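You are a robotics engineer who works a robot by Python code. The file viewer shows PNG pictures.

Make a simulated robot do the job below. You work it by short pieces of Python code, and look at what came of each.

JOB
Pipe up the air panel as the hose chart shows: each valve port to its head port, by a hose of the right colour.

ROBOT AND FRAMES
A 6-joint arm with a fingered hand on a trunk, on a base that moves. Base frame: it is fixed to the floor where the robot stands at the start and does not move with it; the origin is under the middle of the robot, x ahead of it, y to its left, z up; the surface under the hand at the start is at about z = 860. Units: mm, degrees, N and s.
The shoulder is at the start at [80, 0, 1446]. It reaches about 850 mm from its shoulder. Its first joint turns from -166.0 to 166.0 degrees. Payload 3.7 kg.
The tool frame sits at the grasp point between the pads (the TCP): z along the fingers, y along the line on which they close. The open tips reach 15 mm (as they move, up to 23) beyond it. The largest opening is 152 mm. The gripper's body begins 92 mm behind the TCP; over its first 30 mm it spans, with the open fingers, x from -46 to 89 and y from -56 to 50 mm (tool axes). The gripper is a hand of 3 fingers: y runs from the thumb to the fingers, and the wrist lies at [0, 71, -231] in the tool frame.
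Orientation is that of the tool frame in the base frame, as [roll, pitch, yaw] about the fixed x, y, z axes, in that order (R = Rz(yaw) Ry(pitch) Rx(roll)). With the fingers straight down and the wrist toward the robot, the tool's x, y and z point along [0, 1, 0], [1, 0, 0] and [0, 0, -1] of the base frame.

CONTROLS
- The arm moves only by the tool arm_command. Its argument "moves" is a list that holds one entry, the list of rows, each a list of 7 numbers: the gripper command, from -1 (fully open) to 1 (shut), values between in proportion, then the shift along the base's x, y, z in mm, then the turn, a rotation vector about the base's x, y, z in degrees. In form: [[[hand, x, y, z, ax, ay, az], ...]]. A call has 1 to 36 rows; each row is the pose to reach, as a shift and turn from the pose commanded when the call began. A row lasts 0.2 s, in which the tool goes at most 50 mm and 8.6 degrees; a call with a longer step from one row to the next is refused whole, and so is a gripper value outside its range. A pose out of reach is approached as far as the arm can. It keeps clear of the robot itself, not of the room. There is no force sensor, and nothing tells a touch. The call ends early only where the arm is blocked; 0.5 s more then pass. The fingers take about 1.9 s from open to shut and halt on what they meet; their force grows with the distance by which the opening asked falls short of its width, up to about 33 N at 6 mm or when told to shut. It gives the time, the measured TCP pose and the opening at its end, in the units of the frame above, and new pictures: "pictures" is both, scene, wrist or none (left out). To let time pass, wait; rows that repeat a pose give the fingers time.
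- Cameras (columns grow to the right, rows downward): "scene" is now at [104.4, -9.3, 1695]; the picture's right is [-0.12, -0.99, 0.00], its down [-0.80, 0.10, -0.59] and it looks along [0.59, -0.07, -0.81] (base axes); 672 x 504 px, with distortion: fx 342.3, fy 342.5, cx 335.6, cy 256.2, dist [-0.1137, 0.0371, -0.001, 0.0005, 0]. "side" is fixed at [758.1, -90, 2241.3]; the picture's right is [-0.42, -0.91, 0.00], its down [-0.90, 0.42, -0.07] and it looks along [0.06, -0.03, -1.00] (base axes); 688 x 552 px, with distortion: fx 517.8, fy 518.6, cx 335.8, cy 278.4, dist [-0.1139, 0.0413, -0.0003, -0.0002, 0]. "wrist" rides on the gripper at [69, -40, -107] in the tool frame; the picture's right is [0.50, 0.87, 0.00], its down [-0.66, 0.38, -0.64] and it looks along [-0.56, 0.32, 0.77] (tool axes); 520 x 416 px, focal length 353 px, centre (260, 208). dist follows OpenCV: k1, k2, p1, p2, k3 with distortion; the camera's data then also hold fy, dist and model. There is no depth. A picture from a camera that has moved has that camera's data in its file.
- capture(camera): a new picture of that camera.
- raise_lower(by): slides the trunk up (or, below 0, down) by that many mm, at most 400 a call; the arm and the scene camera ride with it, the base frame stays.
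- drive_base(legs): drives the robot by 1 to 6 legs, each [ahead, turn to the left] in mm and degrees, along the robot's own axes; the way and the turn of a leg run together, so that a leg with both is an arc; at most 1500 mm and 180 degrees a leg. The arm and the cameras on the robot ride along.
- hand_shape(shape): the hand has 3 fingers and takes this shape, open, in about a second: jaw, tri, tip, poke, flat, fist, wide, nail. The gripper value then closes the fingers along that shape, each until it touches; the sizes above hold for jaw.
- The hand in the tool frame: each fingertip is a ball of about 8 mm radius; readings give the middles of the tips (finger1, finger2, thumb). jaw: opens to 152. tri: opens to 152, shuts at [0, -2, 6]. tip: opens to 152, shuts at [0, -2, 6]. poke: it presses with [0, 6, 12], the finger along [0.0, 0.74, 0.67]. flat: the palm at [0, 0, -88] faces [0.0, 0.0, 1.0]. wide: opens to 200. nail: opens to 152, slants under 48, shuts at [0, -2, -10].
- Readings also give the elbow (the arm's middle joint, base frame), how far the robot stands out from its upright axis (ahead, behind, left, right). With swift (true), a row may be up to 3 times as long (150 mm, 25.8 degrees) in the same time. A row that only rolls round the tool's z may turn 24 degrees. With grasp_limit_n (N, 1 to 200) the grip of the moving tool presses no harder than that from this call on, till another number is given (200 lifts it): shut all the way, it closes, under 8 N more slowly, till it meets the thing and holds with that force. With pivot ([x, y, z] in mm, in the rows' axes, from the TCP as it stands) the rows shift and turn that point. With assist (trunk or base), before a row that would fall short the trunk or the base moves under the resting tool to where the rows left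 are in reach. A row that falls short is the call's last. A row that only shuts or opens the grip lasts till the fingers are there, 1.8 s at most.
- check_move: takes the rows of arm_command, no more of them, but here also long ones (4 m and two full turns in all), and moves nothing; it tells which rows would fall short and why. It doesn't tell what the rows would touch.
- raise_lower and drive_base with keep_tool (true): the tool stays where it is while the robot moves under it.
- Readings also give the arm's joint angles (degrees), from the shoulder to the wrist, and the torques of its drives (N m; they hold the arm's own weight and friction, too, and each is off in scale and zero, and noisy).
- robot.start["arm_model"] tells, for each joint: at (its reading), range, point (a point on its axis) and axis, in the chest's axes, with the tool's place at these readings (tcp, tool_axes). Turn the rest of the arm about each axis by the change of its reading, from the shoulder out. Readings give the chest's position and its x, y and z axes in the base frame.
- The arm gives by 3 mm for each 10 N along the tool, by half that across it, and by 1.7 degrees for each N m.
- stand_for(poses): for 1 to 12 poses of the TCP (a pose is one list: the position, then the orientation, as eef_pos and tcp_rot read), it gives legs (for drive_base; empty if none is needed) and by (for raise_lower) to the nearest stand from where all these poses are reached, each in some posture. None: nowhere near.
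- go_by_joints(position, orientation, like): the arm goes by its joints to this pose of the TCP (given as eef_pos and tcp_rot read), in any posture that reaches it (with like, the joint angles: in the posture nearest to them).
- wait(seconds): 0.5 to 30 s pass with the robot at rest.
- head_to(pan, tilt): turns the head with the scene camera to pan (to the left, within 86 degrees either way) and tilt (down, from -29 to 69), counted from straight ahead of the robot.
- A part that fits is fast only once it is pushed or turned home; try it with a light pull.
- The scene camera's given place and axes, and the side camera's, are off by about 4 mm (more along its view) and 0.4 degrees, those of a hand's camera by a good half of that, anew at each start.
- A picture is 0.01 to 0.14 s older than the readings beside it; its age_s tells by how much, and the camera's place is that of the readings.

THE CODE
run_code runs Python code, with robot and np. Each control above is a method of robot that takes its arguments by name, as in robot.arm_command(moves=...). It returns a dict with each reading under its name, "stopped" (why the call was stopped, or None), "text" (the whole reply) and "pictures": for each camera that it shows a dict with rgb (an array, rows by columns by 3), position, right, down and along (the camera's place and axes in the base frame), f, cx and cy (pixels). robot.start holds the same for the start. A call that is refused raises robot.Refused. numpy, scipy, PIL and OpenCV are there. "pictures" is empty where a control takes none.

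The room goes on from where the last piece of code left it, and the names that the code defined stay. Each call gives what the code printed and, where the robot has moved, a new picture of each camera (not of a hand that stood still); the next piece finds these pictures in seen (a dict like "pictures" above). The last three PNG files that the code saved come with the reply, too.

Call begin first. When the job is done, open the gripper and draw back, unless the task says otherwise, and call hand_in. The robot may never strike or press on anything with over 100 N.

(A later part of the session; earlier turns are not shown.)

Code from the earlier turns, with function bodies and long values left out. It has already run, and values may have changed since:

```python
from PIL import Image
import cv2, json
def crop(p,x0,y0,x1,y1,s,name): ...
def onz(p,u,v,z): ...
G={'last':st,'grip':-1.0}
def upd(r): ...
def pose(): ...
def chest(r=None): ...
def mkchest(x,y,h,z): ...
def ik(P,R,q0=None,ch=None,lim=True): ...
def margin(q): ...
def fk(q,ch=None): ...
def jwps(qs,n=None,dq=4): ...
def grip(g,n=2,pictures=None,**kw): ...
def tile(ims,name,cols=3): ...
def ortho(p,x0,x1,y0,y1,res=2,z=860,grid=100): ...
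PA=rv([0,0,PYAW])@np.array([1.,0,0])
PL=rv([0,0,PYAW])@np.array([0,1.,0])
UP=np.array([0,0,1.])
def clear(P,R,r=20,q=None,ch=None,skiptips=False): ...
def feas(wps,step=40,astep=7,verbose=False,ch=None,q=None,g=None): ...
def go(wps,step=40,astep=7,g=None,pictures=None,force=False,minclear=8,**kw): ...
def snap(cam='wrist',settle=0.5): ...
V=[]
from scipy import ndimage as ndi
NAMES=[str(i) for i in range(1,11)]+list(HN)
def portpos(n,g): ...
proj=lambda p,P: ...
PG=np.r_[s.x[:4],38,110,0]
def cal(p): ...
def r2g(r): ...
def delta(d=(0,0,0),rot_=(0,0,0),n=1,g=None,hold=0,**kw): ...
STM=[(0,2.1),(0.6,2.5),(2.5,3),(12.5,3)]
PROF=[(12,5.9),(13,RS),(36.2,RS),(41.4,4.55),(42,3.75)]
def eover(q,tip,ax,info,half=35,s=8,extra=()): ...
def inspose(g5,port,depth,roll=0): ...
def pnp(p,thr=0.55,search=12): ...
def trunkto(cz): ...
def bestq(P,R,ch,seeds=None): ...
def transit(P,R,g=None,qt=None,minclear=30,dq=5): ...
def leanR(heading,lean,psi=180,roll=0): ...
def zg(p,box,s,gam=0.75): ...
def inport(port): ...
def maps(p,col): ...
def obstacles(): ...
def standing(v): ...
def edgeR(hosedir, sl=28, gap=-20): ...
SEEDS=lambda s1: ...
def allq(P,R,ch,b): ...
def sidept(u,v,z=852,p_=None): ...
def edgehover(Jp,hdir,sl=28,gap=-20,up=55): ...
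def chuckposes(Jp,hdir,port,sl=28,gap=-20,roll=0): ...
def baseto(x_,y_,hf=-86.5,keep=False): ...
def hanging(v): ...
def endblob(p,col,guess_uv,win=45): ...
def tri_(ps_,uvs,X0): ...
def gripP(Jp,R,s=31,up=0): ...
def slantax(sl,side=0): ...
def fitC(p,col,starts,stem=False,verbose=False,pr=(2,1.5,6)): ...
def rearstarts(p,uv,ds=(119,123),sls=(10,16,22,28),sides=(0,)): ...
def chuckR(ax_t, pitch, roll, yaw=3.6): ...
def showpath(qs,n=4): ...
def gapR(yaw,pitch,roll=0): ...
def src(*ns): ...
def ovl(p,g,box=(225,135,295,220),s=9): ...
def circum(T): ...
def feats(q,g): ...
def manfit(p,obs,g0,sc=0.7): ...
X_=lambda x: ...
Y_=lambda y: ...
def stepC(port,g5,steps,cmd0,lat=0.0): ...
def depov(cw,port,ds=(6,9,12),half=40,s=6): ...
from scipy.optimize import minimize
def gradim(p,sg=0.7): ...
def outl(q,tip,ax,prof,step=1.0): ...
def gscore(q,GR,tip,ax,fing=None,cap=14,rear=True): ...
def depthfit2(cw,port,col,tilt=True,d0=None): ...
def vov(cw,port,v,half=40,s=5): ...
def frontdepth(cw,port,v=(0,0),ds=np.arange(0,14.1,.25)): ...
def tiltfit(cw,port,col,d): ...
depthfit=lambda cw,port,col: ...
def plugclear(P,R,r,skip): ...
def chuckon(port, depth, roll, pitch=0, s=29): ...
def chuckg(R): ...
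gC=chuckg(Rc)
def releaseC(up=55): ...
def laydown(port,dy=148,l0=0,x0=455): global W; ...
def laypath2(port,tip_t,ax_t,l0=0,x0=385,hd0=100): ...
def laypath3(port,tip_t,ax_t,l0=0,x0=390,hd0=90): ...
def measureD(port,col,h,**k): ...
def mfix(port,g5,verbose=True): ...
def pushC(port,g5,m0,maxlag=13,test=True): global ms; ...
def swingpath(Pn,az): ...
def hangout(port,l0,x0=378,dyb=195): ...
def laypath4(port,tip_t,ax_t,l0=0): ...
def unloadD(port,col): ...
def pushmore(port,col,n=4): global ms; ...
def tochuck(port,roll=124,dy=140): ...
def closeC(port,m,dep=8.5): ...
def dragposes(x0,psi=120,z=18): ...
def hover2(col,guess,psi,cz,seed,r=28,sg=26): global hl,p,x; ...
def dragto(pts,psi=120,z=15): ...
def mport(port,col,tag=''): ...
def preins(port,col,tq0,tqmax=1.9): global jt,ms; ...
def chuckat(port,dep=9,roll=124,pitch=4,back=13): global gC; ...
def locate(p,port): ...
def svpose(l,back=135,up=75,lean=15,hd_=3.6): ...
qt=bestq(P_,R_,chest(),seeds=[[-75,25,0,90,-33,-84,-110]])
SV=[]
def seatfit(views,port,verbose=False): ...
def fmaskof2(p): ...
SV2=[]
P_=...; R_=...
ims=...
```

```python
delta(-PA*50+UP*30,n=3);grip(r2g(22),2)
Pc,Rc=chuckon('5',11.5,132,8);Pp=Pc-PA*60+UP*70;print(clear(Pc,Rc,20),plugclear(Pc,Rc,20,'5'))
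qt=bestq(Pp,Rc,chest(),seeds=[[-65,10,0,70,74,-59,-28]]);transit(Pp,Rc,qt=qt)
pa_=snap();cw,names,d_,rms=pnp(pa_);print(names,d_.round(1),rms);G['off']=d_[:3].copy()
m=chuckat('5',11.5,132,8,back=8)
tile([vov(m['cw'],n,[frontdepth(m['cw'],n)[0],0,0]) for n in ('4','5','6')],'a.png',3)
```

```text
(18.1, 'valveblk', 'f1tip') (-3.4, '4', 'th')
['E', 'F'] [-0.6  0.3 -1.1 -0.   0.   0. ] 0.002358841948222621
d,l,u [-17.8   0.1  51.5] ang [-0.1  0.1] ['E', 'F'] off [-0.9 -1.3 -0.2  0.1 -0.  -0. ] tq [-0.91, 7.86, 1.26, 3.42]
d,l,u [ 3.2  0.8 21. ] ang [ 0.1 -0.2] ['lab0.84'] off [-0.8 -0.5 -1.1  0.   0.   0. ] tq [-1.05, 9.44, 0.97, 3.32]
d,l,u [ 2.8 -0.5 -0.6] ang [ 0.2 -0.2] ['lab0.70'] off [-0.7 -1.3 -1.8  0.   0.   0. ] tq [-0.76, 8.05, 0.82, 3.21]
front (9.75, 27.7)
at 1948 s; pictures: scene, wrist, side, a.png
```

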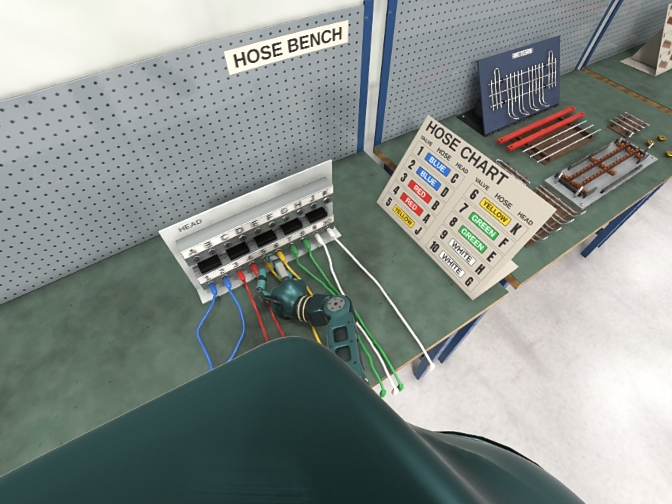

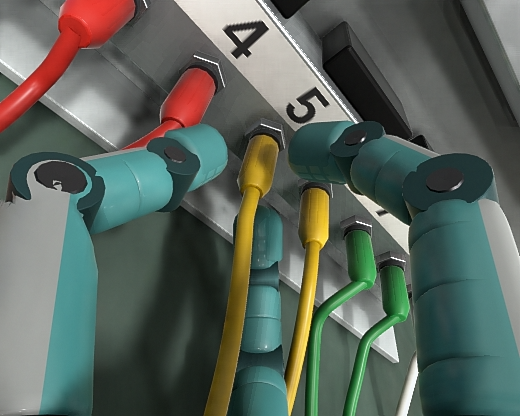

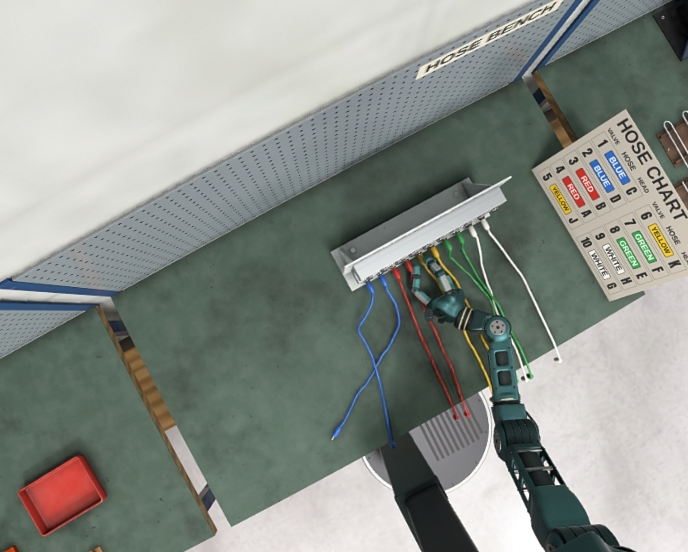

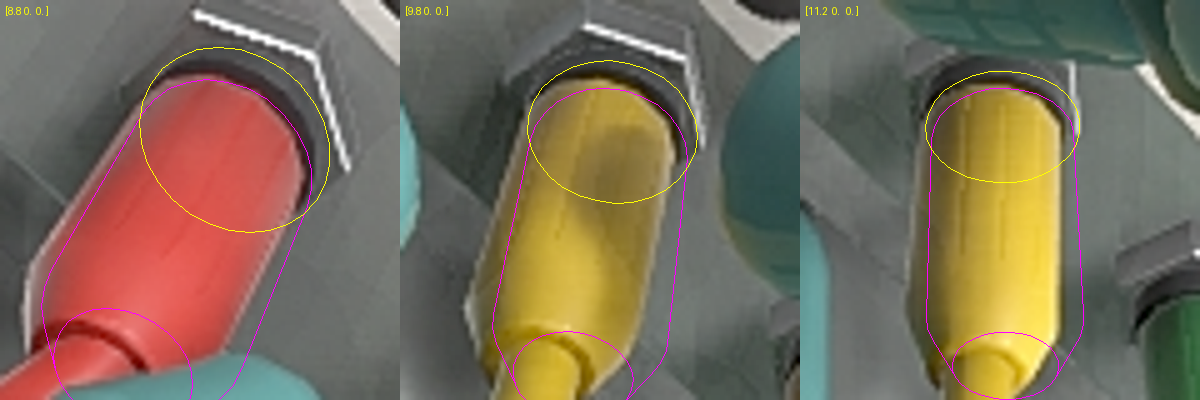

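```python
grip(r2g(19.5),2);m=mfix('5',gC)
delta(PA*(11-m['e'][0]),n=3);m=mfix('5',gC)
grip(1,3,grasp_limit_n=5);grip(1,3,grasp_limit_n=22);m2=mfix('5',gC);print(G['last']['fingertips'])
ms=[m2]+stepC('5',gC,[3,3,3,2.5,-11.5,-6,5.5],m2['e'][0]);print([frontdepth(k['cw'],'5')[0] for k in ms])
tile([zg(k['p'],(212,115,302,215),4) for k in ms],'a.png',4)
```

```text
d,l,u [ 2.7 -0.2 -0.7] ang [ 0.1 -0.2] ['lab0.71'] off [-0.9  0.8 -1.6  0.   0.   0. ] tq [-1.31, 8.52, 1.33, 3.13]
d,l,u [ 8.4  0.7 -1.3] ang [ 0.4 -0.3] ['lab0.64'] off [-0.8 -0.3 -3.1  0.   0.   0. ] tq [-1.44, 11.21, 1.01, 3.65]
d,l,u [10.9  0.5 -0.5] ang [ 0.1 -0.2] ['lab0.69'] off [-0.8 -0.2 -1.2  0.   0.   0. ] tq [-0.77, 9.24, 0.88, 2.74]
[[10.0, 7.0, 6.6], [-12.8, 5.8, 7.0], [0.9, -11.2, 6.5]]
cmd 13.9 d,l,u [10.9  0.8 -0.3] ang [ 0.  -0.2] 1 tq [-0.95, 11.43, 1.31, 3.16, 0.97, 0.35, 0.05] tips [6.  7.  5.4]
cmd 16.9 d,l,u [11.2  0.8 -0.4] ang [-0.  -0.2] 1 tq [-2.35, 12.88, 1.0, 4.17, 1.03, 0.61, 0.03] tips [6.  7.  5.4]
cmd 19.9 d,l,u [14.   0.2 -1.2] ang [ 0.1 -0.2] 1 tq [-2.64, 14.2, 0.82, 4.51, 1.13, 0.85, 0.05] tips [6.  7.  5.4]
cmd 22.4 d,l,u [14.2  0.3 -1.2] ang [ 0.1 -0.2] 1 tq [-3.25, 15.81, 1.33, 4.23, 1.13, 1.0, 0.06] tips [6.  7.  5.4]
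cmd 10.9 d,l,u [13.   0.2 -1. ] ang [-0.  -0.1] 1 tq [-1.23, 7.36, 1.37, 1.81, 0.51, -0.06, 0.24] tips [6.  7.  5.4]
cmd 4.9 d,l,u [10.9  0.3 -0.6] ang [ 0. -0.] 1 tq [0.2, 4.62, 1.4, 1.2, 0.29, -0.53, 0.26] tips [6.  7.6 5.4]
cmd 10.4 d,l,u [13.2 -0.1 -1.2] ang [ 0.1 -0.1] 1 tq [-1.19, 7.97, 1.04, 2.32, 0.68, -0.22, 0.25] tips [6.  7.6 5.4]
[11.5, 11.5, 11.5, 12.75, 12.75, 12.5, 11.75, 12.5]
at 1962 s; pictures: scene, wrist, side, a.png
```

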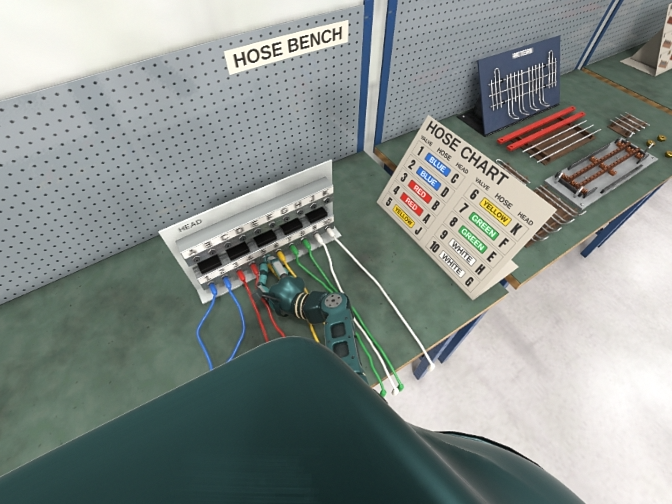

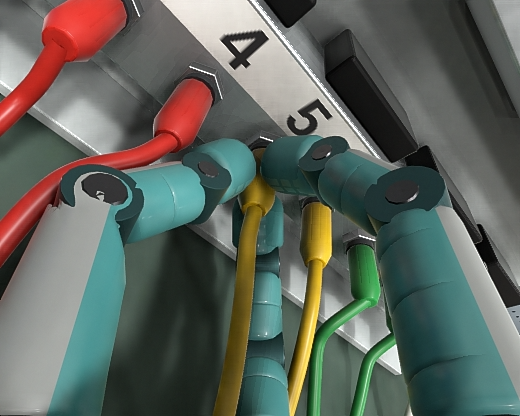

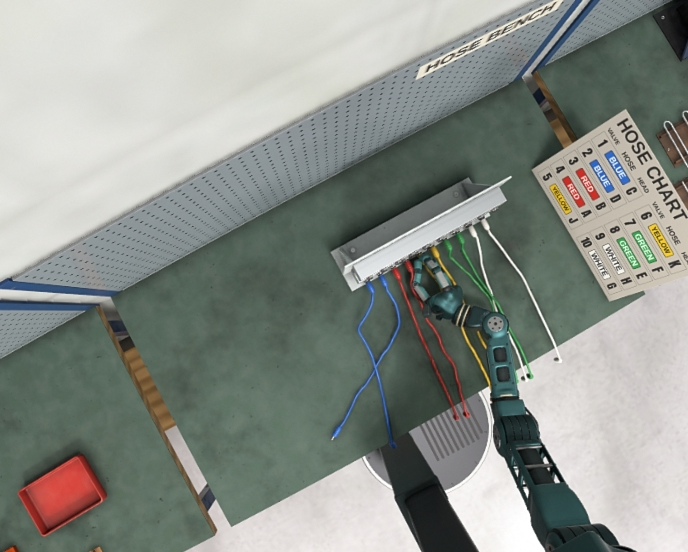

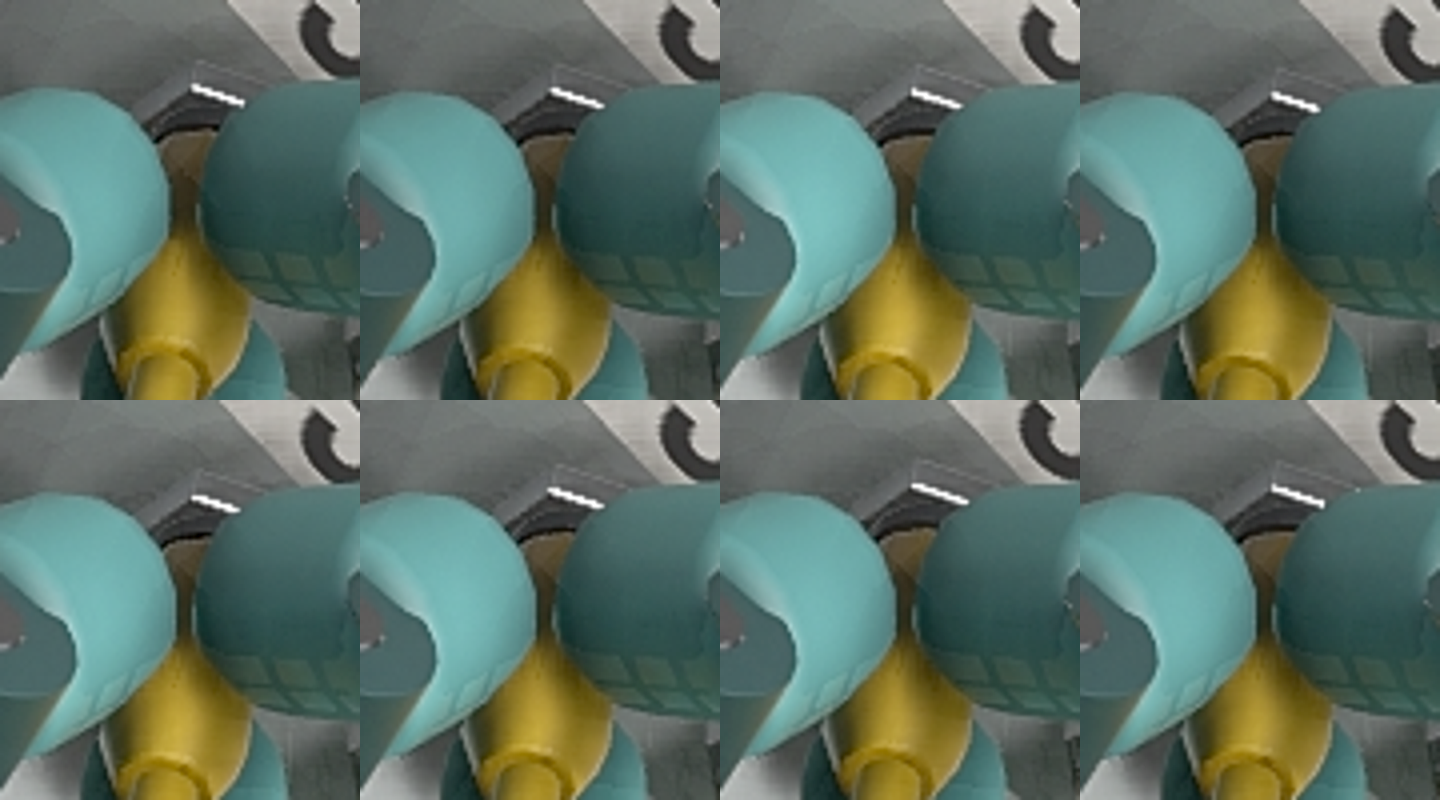

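```python
grip(r2g(19),3,grasp_limit_n=200); delta(-PA*18,n=3); delta(-PA*12+UP*18,n=3); grip(r2g(24)); delta(-PA*10+UP*50,n=4); r=delta(-PA*20+UP*60,n=4)
print(r['text'])
```

```text
t: 1969.5
eef_pos: [717.9, -353.6, 1050.8]
tcp_rot: [115.3, -70.2, 69.9]
grip_width: 32.3
shape: jaw
fingertips: [[21.4, 11.7, 5.6], [-21.5, 11.6, 5.5], [-0.3, -24.7, 5.8]]
joint angles: [-61.9, 5.0, 0.0, 102.9, 66.3, -77.4, 15.2]
joint torques: [-0.18, 7.2, 1.09, 3.33, 1.12, 0.75, 0.01]
elbow: [264.3, -321.1, 1059.7]
joints allow a turn about the tool's z of: [110.0, -220.0]
trunk travel left (down, up): [-756.0, 84.0]
robot x, y, heading: [203.1, -211.1, -88.2]
stands out: [295.0, 268.0, 530.0, 304.0]
chest position: [203.7, -213.0, 1397.5]
chest axes: [[0.0342, -0.9994, 0.0001], [0.9994, 0.0342, 0.0002], [-0.0002, 0.0001, 1.0]]
head pan, tilt: [60.1, 54.9]
at 1969 s; pictures: scene, wrist, side
```

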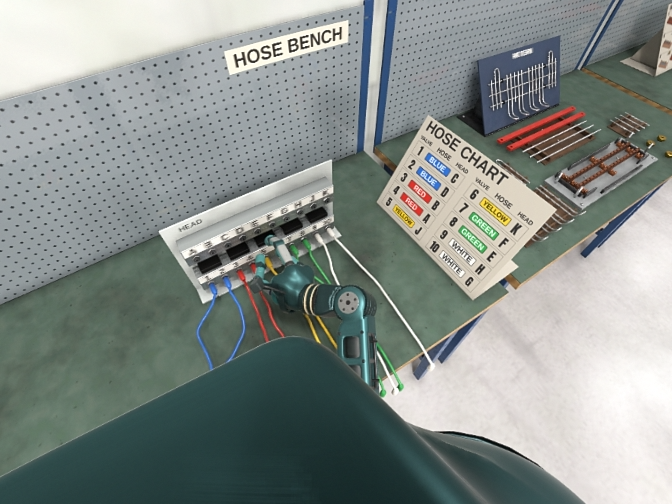

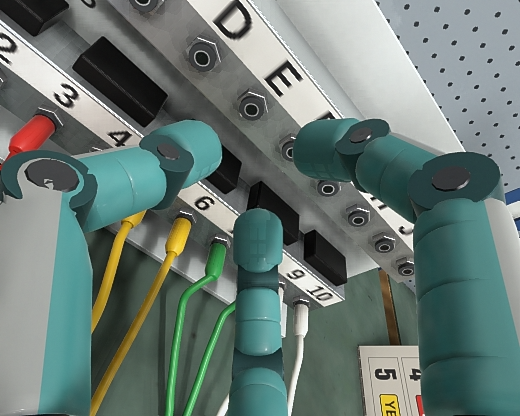

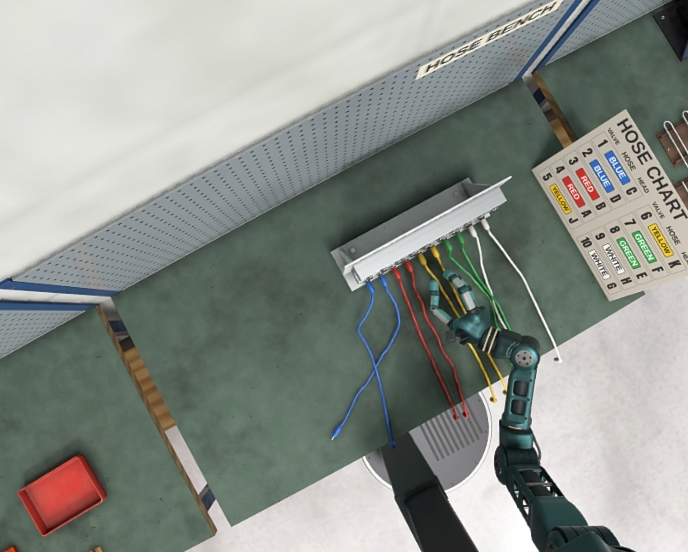

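```python
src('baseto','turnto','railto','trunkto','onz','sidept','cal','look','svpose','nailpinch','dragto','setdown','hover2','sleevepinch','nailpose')
s=seen['side']
Image.fromarray(ortho(cal(s) if False else s,330,850,-760,150,res=1.0)).save('a.png')
```

```text
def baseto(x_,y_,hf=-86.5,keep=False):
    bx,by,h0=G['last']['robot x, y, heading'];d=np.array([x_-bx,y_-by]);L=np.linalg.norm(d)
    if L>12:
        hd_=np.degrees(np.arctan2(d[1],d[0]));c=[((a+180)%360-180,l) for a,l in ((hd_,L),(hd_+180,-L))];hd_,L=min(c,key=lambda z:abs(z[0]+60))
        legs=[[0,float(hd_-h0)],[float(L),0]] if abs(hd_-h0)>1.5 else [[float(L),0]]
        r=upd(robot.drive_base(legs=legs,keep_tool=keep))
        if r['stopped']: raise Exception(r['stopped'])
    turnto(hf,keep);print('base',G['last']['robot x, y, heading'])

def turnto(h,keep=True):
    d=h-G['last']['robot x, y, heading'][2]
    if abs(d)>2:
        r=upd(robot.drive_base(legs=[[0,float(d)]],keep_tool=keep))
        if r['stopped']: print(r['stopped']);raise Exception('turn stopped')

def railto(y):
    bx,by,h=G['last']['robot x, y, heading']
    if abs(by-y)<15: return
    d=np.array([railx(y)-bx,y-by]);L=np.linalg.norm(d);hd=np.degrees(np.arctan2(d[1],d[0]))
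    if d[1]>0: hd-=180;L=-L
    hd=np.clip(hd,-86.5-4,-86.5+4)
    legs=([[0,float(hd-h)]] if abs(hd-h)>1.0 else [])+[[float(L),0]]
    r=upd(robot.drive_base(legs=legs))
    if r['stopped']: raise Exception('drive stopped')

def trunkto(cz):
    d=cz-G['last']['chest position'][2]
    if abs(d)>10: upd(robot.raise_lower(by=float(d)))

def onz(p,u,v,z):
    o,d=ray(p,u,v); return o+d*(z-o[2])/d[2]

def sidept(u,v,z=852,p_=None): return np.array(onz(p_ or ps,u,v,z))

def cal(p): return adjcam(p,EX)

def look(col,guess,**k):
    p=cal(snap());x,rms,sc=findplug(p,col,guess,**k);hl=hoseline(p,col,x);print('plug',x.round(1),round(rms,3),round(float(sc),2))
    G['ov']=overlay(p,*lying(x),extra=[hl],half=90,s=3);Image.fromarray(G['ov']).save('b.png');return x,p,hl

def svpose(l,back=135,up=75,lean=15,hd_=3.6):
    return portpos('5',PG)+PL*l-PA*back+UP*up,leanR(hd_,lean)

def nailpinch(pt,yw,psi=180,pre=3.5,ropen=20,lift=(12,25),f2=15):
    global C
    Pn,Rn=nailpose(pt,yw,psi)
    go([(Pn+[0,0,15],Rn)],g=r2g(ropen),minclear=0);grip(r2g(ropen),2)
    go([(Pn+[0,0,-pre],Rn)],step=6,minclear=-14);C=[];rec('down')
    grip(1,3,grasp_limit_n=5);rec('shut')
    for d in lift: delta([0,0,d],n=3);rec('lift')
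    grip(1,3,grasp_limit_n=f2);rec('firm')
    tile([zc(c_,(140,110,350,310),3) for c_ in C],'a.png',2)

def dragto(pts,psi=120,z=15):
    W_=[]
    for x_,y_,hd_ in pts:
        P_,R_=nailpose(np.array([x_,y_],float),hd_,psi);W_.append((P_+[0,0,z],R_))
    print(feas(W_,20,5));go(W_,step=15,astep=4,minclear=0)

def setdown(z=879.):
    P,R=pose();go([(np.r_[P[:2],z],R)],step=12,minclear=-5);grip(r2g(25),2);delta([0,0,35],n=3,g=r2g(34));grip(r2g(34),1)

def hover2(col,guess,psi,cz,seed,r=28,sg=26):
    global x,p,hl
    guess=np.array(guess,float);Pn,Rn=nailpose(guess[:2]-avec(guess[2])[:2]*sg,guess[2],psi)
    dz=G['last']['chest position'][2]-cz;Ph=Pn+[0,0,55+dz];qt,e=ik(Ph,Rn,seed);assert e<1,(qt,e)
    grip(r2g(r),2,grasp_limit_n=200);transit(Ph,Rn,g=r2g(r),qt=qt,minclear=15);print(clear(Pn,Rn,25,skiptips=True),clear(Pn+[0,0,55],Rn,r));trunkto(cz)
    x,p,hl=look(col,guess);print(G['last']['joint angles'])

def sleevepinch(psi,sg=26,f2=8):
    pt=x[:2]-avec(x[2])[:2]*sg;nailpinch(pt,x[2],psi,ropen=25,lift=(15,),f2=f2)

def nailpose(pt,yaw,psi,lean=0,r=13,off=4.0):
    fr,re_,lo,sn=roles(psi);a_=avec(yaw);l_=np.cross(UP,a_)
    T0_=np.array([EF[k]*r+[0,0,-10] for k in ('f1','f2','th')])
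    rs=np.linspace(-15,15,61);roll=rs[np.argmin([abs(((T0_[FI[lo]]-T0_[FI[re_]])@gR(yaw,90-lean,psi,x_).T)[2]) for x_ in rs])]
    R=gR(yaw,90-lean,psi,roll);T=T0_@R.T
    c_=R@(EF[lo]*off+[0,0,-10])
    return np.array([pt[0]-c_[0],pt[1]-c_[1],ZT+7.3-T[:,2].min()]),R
at 1969 s; pictures: a.png
```

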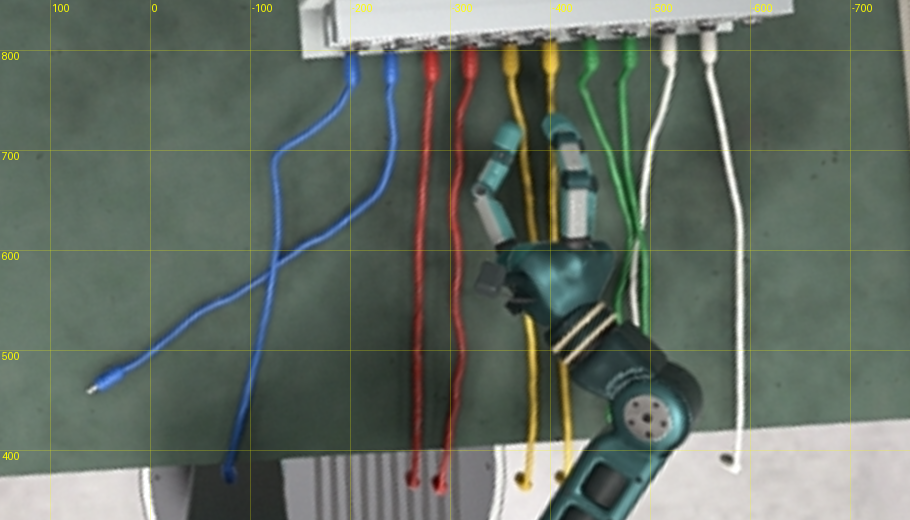

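```python
trunkto(1475)
for q in ([-70,-10,0,112,20,-72,-30],[-90,-10,0,112,20,-72,-30],[-90,-12,0,122,10,-62,-30],[-63,-38,0,100,65,-66,42],[-81,0,0,118,-9,-42,-93]):
    P,R=fk(q);print(q,P.round(),R[:,2].round(2),clear(P,R,24,np.array(q,float)))
w=jwps([[-90,-10,0,112,20,-72,-30]],dq=5);print(feas(w,45,8))
```

```text
[-70, -10, 0, 112, 20, -72, -30] [ 634. -319. 1025.] [ 0.95  0.21 -0.24] (116.3, 'table', 'th')
[-90, -10, 0, 112, 20, -72, -30] [ 617. -171. 1025.] [ 0.82  0.52 -0.24] (116.3, 'table', 'th')
[-90, -12, 0, 122, 10, -62, -30] [ 641. -204. 1109.] [ 0.91  0.42 -0.04] (142.7, 'headfit', 'thtip')
[-63, -38, 0, 100, 65, -66, 42] [ 359. -219.  840.] [ 0.46  0.09 -0.88] (12.4, 'table', 'f1tip')
[-81, 0, 0, 118, -9, -42, -93] [ 714. -286. 1153.] [ 0.84  0.45 -0.3 ] (109.6, 'headblk', 'thtip')
{'margin': 35.0, 'err': 0.0, 'maxjump': 4.6, 'q': array([-90., -10.,   0., 112.,  20., -72., -30.]), 'clear': (90.9, 'headfit', 'f2tip')}
at 1971 s; pictures: scene, wrist, side
```

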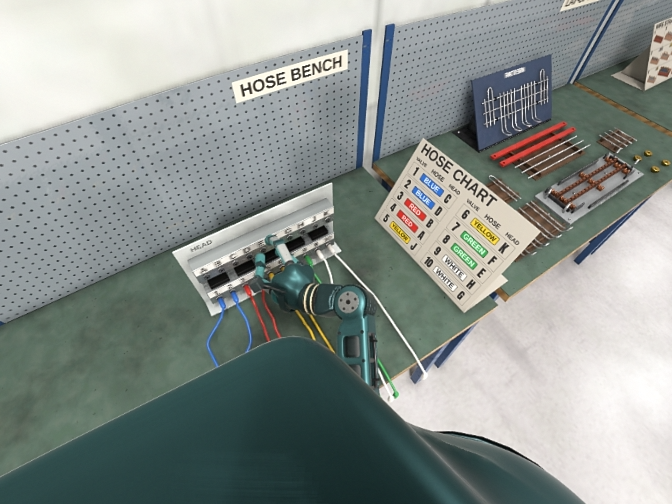

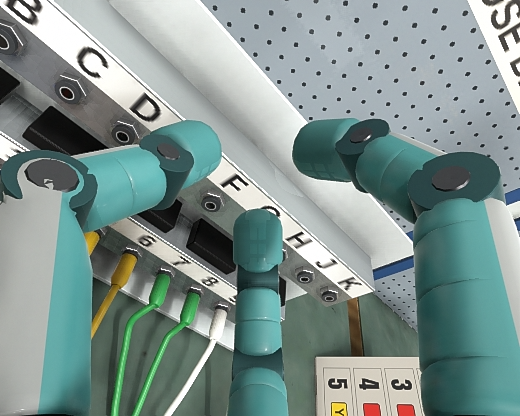

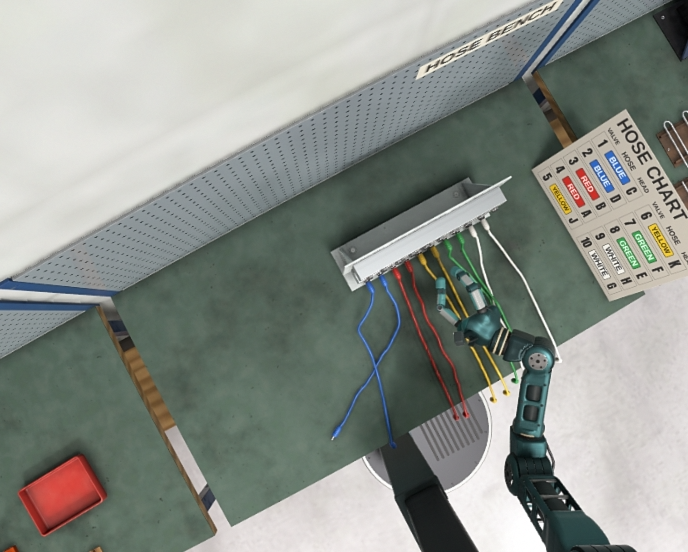

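```python
go(jwps([[-90,-10,0,112,20,-72,-30]],dq=5),step=45,astep=8,minclear=30)
G['railx']=135
baseto(140,-470,-86.5)
print(G['last']['text'])
```

```text
base [141.8, -472.3, -86.3]
t: 1982.5
eef_pos: [552.2, -416.6, 1025.6]
tcp_rot: [104.3, -2.9, 123.7]
grip_width: 32.3
shape: jaw
fingertips: [[21.4, 11.7, 5.6], [-21.5, 11.6, 5.5], [-0.3, -24.7, 5.8]]
joint angles: [-89.7, -9.9, 0.0, 112.4, 20.0, -72.7, -29.9]
joint torques: [-0.34, 4.15, 0.87, 3.26, 0.47, 0.85, 0.17]
elbow: [119.8, -552.8, 1129.1]
trunk travel left (down, up): [-832.0, 8.0]
robot x, y, heading: [141.8, -472.3, -86.3]
stands out: [268.0, 268.0, 443.0, 304.0]
chest position: [141.4, -471.0, 1472.0]
chest axes: [[0.0699, -0.9976, 0.0001], [0.9976, 0.0699, 0.0], [0.0, 0.0001, 1.0]]
head pan, tilt: [60.1, 54.9]
at 1982 s; pictures: scene, wrist, side
```

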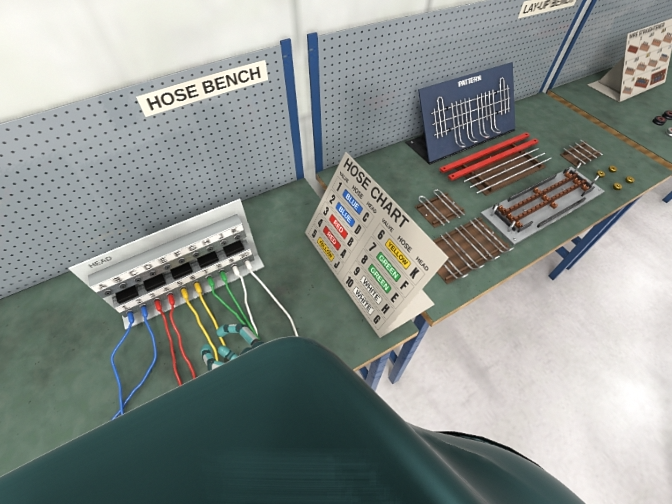

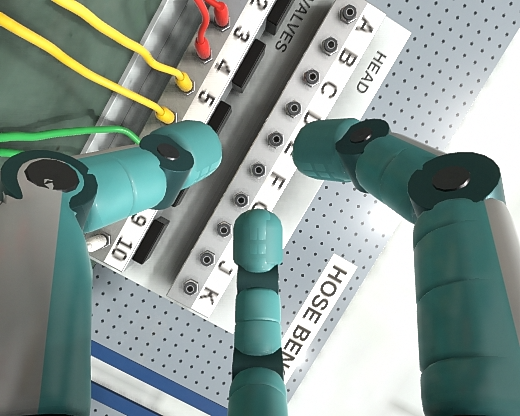

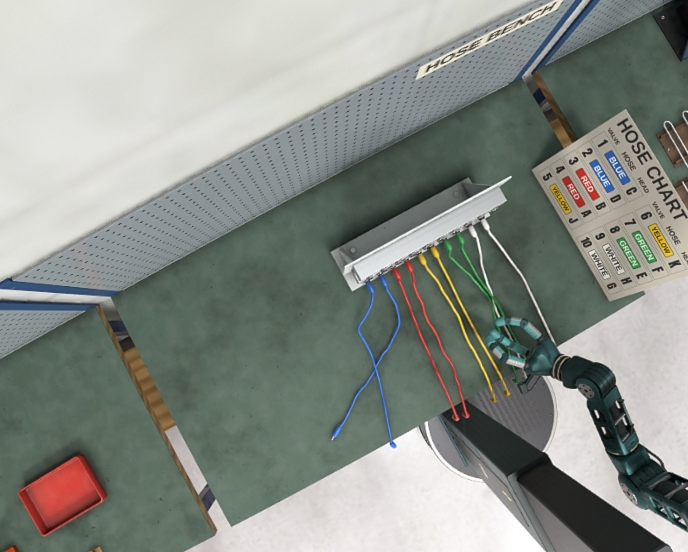

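```python
P,R,q=edgehover(np.array([380,-490,860.]),0,28,-25,up=100);print(q)
w=jwps([[-70,-12,0,112,25,-72,-20],q],dq=5);w[-1]=(P,R);f=feas(w,45,8,g=r2g(45));print(f)
go(w,step=45,astep=8,g=r2g(45),minclear=20)
p=snap();crop(p,60,40,460,360,2.5,'a.png')
```

```text
[-78.5  -34.58   0.   125.46  52.01 -60.04  83.63]
{'margin': 21.5, 'err': 0.0, 'maxjump': 4.9, 'q': array([-78.5 , -34.58,   0.  , 125.46,  52.01, -60.04,  83.63]), 'clear': (65.4, 'table', 'f2tip')}
at 1989 s; pictures: scene, wrist, side, a.png
```

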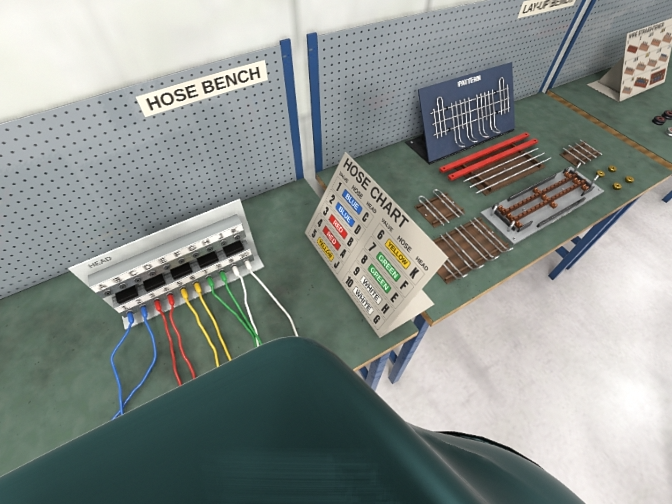

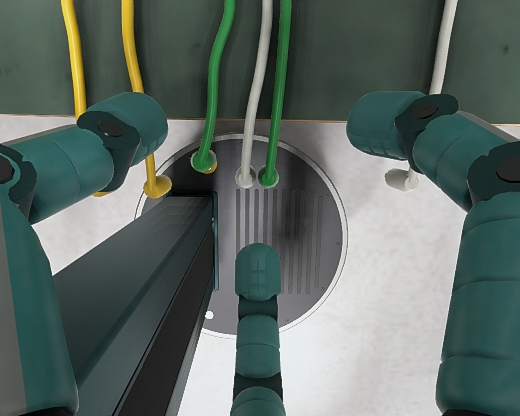

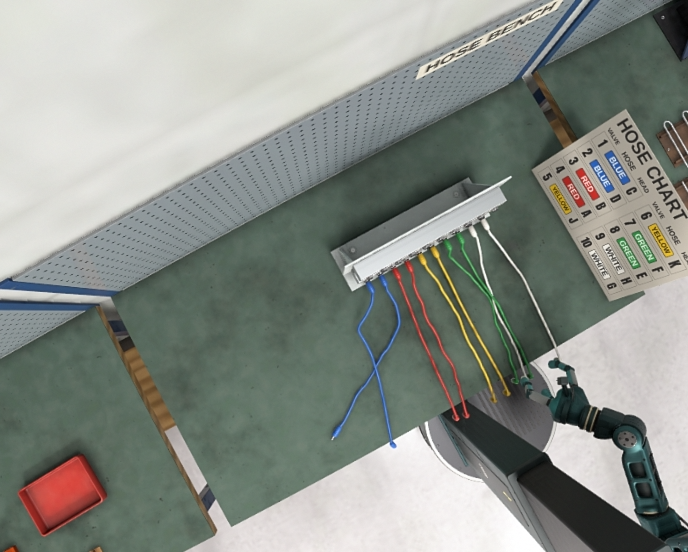

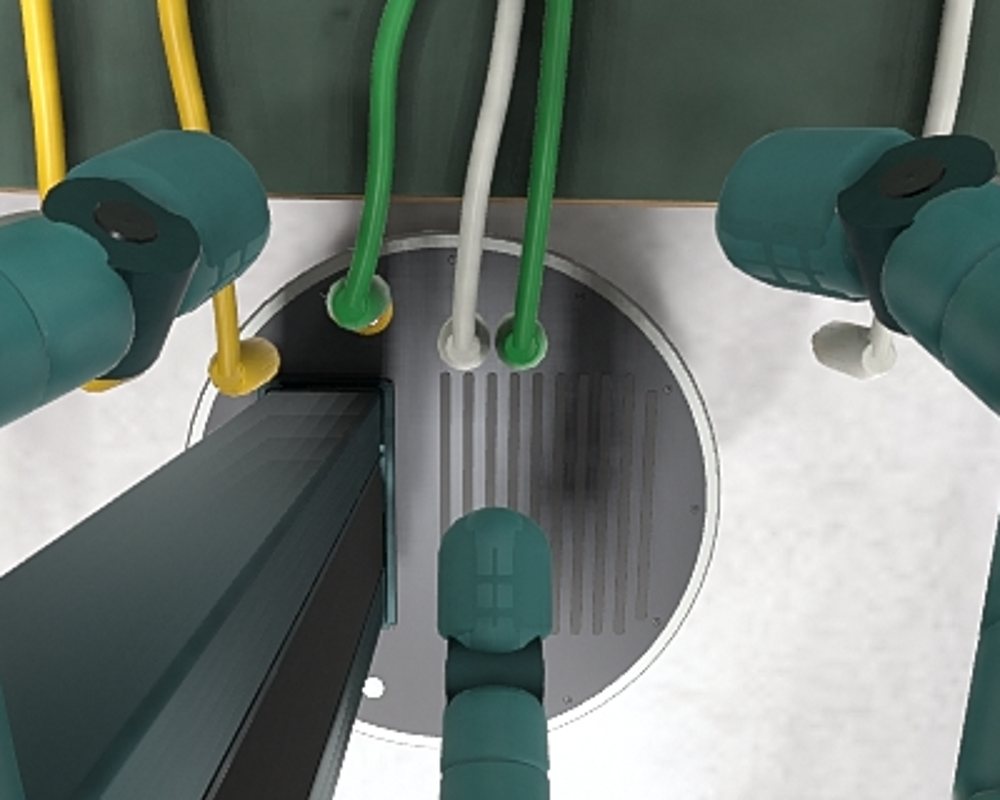

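```python
p0=cal(p)
for nm,uv in dict(w10=(412,180),g8=(268,180),w9=(245,180),g7=(202,162),y6=(152,190)).items(): print(nm,onz(p0,*uv,852).round())
print('edge',onz(p0,200,119,860).round(),onz(p0,340,121,860).round())
g5n=np.array([1.1,-1.7,3.0,-2.5,-4.9])
Jp=np.array([385,-583,852.])
for by in (-472,-520,-553):
    ch=mkchest(140,by,-86.3,1472);R=edgeR(0,28,-25);P=gripP(Jp,R,29.5);q,e=ik(P,R,[-63,-38,0,100,65,-66,42],ch);print(by,q.round(),round(e,1),clear(P,R,25,q,ch,True))
for by in (-472,-420,-350,-280):
  for cz in (1472,1395):
    for roll in (70,40,0):
        ch=mkchest(140,by,-86.3,cz);P,R=inspose(g5n,'G',12,roll);q,e=ik(P,R,[-81,0,0,118,-9,-42,-93+roll],ch);print(by,cz,roll,q.round(),round(e,1),round(margin(q)),clear(P,R,12,q,ch,True))
```

```text
w10 [ 379. -592.  852.]
g8 [ 372. -498.  852.]
w9 [ 370. -483.  852.]
g7 [ 380. -454.  852.]
y6 [ 359. -422.  852.]
edge [ 407. -453.  860.] [ 413. -538.  860.]
-472 [-41. -22.   0.  95.  59. -82.  46.] 0.0 (17.2, 'table', 'f1')
-520 [-58. -26.   0.  97.  63. -67.  52.] 0.0 (17.2, 'table', 'f1')
-553 [-73. -28.   0.  98.  65. -54.  59.] 0.0 (17.2, 'table', 'f1')
-472 1472 70 [-97.  23.   0.  61.   9. -35.   2.] 0.0 31 (23.1, 'headfit', 'f2')
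-472 1472 40 [-103.   24.    0.   60.  -29.  -43.   13.] 0.0 25 (26.1, 'headfit', 'f2')
-472 1472 0 [-109.   30.    0.   45.  -72.  -53.   23.] 0.0 19 (26.7, 'headfit', 'th')
-472 1395 70 [-97.  22.   0.  80.   7. -53.   5.] 0.0 31 (23.1, 'headfit', 'f2')
-472 1395 40 [-103.   23.    0.   79.  -23.  -58.    3.] 0.0 25 (26.1, 'headfit', 'f2')
-472 1395 0 [-109.   26.    0.   69.  -60.  -62.    1.] 0.0 19 (26.7, 'headfit', 'th')
-420 1472 70 [-90.  22.   0.  63.  17. -38. -10.] 0.0 38 (23.1, 'headfit', 'f2')
-420 1472 40 [-96.  22.   0.  65. -22. -41.   3.] 0.0 32 (26.1, 'headfit', 'f2')
-420 1472 0 [-103.   25.    0.   53.  -69.  -49.   16.] 0.0 25 (26.7, 'headfit', 'th')
-420 1395 70 [-90.  21.   0.  82.  13. -55.  -3.] 0.0 38 (23.1, 'headfit', 'f2')
-420 1395 40 [-96.  21.   0.  82. -17. -57.  -5.] 0.0 32 (26.1, 'headfit', 'f2')
-420 1395 0 [-103.   22.    0.   75.  -57.  -57.   -5.] 0.0 25 (26.7, 'headfit', 'th')
-350 1472 70 [-80.  22.   0.  63.  27. -41. -24.] 0.0 48 (23.1, 'headfit', 'f2')
-350 1472 40 [-86.  21.   0.  66. -11. -39. -12.] 0.0 42 (26.1, 'headfit', 'f2')
-350 1472 0 [-93.  22.   0.  59. -65. -41.   8.] 0.0 35 (26.7, 'headfit', 'th')
-350 1395 70 [-80.  21.   0.  81.  21. -57. -14.] 0.0 48 (23.1, 'headfit', 'f2')
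-350 1395 40 [-86.  20.   0.  84.  -8. -56. -16.] 0.0 42 (26.1, 'headfit', 'f2')
-350 1395 0 [-93.  20.   0.  79. -50. -51. -14.] 0.0 35 (26.7, 'headfit', 'th')
-280 1472 70 [-71.  25.   0.  58.  36. -45. -37.] 0.0 56 (23.1, 'headfit', 'f2')
-280 1472 40 [-77.  22.   0.  64.   0. -37. -27.] 0.0 51 (26.1, 'headfit', 'f2')
-280 1472 0 [-84.  21.   0.  60. -61. -33.  -0.] 0.0 44 (26.7, 'headfit', 'th')
-280 1395 70 [-71.  23.   0.  77.  28. -60. -25.] 0.0 55 (23.1, 'headfit', 'f2')
-280 1395 40 [-77.  21.   0.  82.   0. -55. -27.] 0.0 51 (26.1, 'headfit', 'f2')
-280 1395 0 [-84.  19.   0.  80. -42. -44. -23.] 0.0 44 (26.7, 'headfit', 'th')
at 1989 s; pictures: none, as the robot has not moved
```

```python
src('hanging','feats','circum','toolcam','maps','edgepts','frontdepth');print(PROF,STM)
def endviews(Jp,hd=0,offs=((0,0,0),(0,55,0),(0,-45,0)),up=60,r=42):
    R=edgeR(hd,28,-25);V=[]
    for o in offs:
        P=Jp+[0,0,-12+up]-R@[0,0,6.]+o
        go([(P,R)],step=40,astep=7,g=r2g(r),minclear=10);V.append(cal(snap(settle=0.8)))
    return V
def endshow(V,Jp,name='a.png',half=45,s=5,fit=True):
    ims=[]
    for v in V:
        tip,ax=hanging(Jp);ims.append(eover(v,tip,ax,None,half=half,s=s))
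    tile(ims,name,3)
Jp=np.array([379,-592,852.]);V=endviews(Jp,offs=((0,55,0),(0,-45,0),(0,0,0)))
tile([v['rgb'] for v in V],'b.png',3);endshow(V,Jp)
```

```text
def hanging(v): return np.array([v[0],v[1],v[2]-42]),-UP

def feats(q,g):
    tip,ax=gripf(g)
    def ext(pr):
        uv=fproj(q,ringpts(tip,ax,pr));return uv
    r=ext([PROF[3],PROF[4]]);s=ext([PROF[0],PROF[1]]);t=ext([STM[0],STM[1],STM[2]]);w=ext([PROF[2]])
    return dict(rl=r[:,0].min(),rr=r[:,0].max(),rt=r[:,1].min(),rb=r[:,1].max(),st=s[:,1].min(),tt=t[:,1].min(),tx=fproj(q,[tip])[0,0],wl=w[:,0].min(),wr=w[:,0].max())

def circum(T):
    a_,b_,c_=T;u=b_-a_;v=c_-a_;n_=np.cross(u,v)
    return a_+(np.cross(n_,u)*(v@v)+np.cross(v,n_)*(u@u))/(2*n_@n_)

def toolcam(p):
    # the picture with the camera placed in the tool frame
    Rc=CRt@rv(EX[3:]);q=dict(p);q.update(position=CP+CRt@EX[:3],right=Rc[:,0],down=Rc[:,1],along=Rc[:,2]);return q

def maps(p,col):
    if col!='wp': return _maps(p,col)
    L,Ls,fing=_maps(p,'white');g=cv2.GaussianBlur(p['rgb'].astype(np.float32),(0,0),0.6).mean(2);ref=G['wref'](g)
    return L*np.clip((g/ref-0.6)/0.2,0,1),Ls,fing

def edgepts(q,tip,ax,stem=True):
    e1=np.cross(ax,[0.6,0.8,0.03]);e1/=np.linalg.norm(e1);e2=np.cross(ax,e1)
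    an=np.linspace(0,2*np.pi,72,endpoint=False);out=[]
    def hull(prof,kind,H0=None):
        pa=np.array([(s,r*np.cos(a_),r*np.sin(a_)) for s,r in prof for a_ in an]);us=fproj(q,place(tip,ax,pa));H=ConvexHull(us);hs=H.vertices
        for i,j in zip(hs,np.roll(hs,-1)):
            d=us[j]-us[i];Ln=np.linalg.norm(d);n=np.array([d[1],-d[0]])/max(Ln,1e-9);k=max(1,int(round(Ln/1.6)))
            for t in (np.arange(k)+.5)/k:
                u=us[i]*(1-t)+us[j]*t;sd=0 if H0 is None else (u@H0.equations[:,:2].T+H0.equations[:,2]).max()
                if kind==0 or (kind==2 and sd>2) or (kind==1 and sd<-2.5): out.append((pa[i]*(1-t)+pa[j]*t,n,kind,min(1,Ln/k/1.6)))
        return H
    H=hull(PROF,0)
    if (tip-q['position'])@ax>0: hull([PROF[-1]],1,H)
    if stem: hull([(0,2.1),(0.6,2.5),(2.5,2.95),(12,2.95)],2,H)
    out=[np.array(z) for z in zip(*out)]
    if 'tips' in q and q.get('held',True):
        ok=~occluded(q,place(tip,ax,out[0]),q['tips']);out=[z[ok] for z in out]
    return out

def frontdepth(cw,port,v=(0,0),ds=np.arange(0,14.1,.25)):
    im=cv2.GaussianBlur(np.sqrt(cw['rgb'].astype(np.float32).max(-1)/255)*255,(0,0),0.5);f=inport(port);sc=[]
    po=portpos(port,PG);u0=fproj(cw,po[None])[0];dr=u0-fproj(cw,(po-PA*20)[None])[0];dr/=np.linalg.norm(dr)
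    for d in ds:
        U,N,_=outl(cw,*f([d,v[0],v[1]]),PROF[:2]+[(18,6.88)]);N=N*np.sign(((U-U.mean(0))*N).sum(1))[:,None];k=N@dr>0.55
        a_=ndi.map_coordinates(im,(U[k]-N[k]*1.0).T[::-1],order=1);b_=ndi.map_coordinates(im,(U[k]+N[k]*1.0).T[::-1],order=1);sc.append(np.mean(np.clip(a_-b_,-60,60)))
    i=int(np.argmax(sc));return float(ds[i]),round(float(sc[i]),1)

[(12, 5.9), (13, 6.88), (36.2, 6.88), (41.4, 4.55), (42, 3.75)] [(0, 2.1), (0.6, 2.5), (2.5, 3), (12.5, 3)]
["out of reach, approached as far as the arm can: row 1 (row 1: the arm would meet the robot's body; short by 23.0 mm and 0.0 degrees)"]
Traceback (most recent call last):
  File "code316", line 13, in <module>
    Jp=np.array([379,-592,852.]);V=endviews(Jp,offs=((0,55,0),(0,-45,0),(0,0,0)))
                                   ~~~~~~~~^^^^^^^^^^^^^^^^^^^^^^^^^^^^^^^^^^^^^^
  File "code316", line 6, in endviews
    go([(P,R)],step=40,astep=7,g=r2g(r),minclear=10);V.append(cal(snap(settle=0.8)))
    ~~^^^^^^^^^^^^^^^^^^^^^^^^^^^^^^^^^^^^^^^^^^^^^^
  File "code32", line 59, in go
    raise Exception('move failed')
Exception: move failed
at 1991 s; pictures: scene, wrist, side
```

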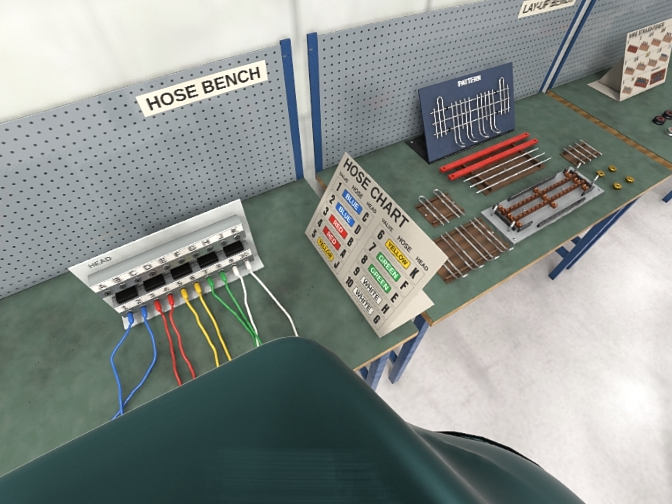

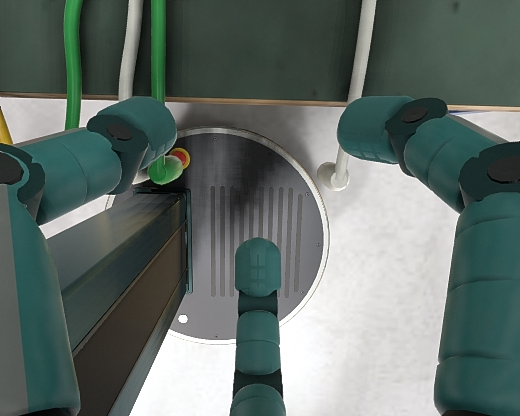

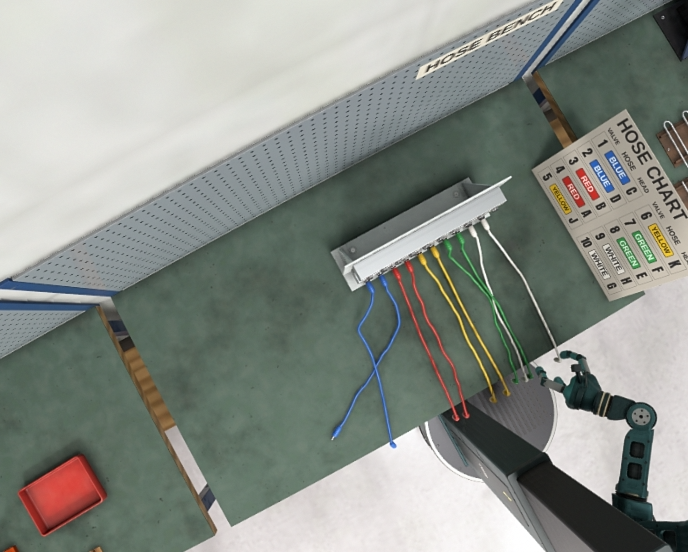

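```python
print(G['last']['joint angles'],pose()[0])
delta([0,25,25],n=2)
r=upd(robot.drive_base(legs=[[85,0]]));print(r['stopped'],G['last']['robot x, y, heading'],pose()[0])
V=endviews(Jp,offs=((0,55,0),(0,-25,0),(0,0,0)));print(G['last']['joint angles'])
tile([v['rgb'] for v in V],'b.png',3);endshow(V,Jp)
```

```text
[-49.6, -29.2, 0.0, 112.9, 58.8, -80.3, 59.9] [ 375.3 -549.6  905.5]
None [144.6, -559.9, -86.0] [ 383.6 -608.4  929.9]
[-67.8, -33.2, 0.0, 114.7, 58.9, -63.6, 67.7]
at 1999 s; pictures: scene, wrist, side, b.png, a.png
```

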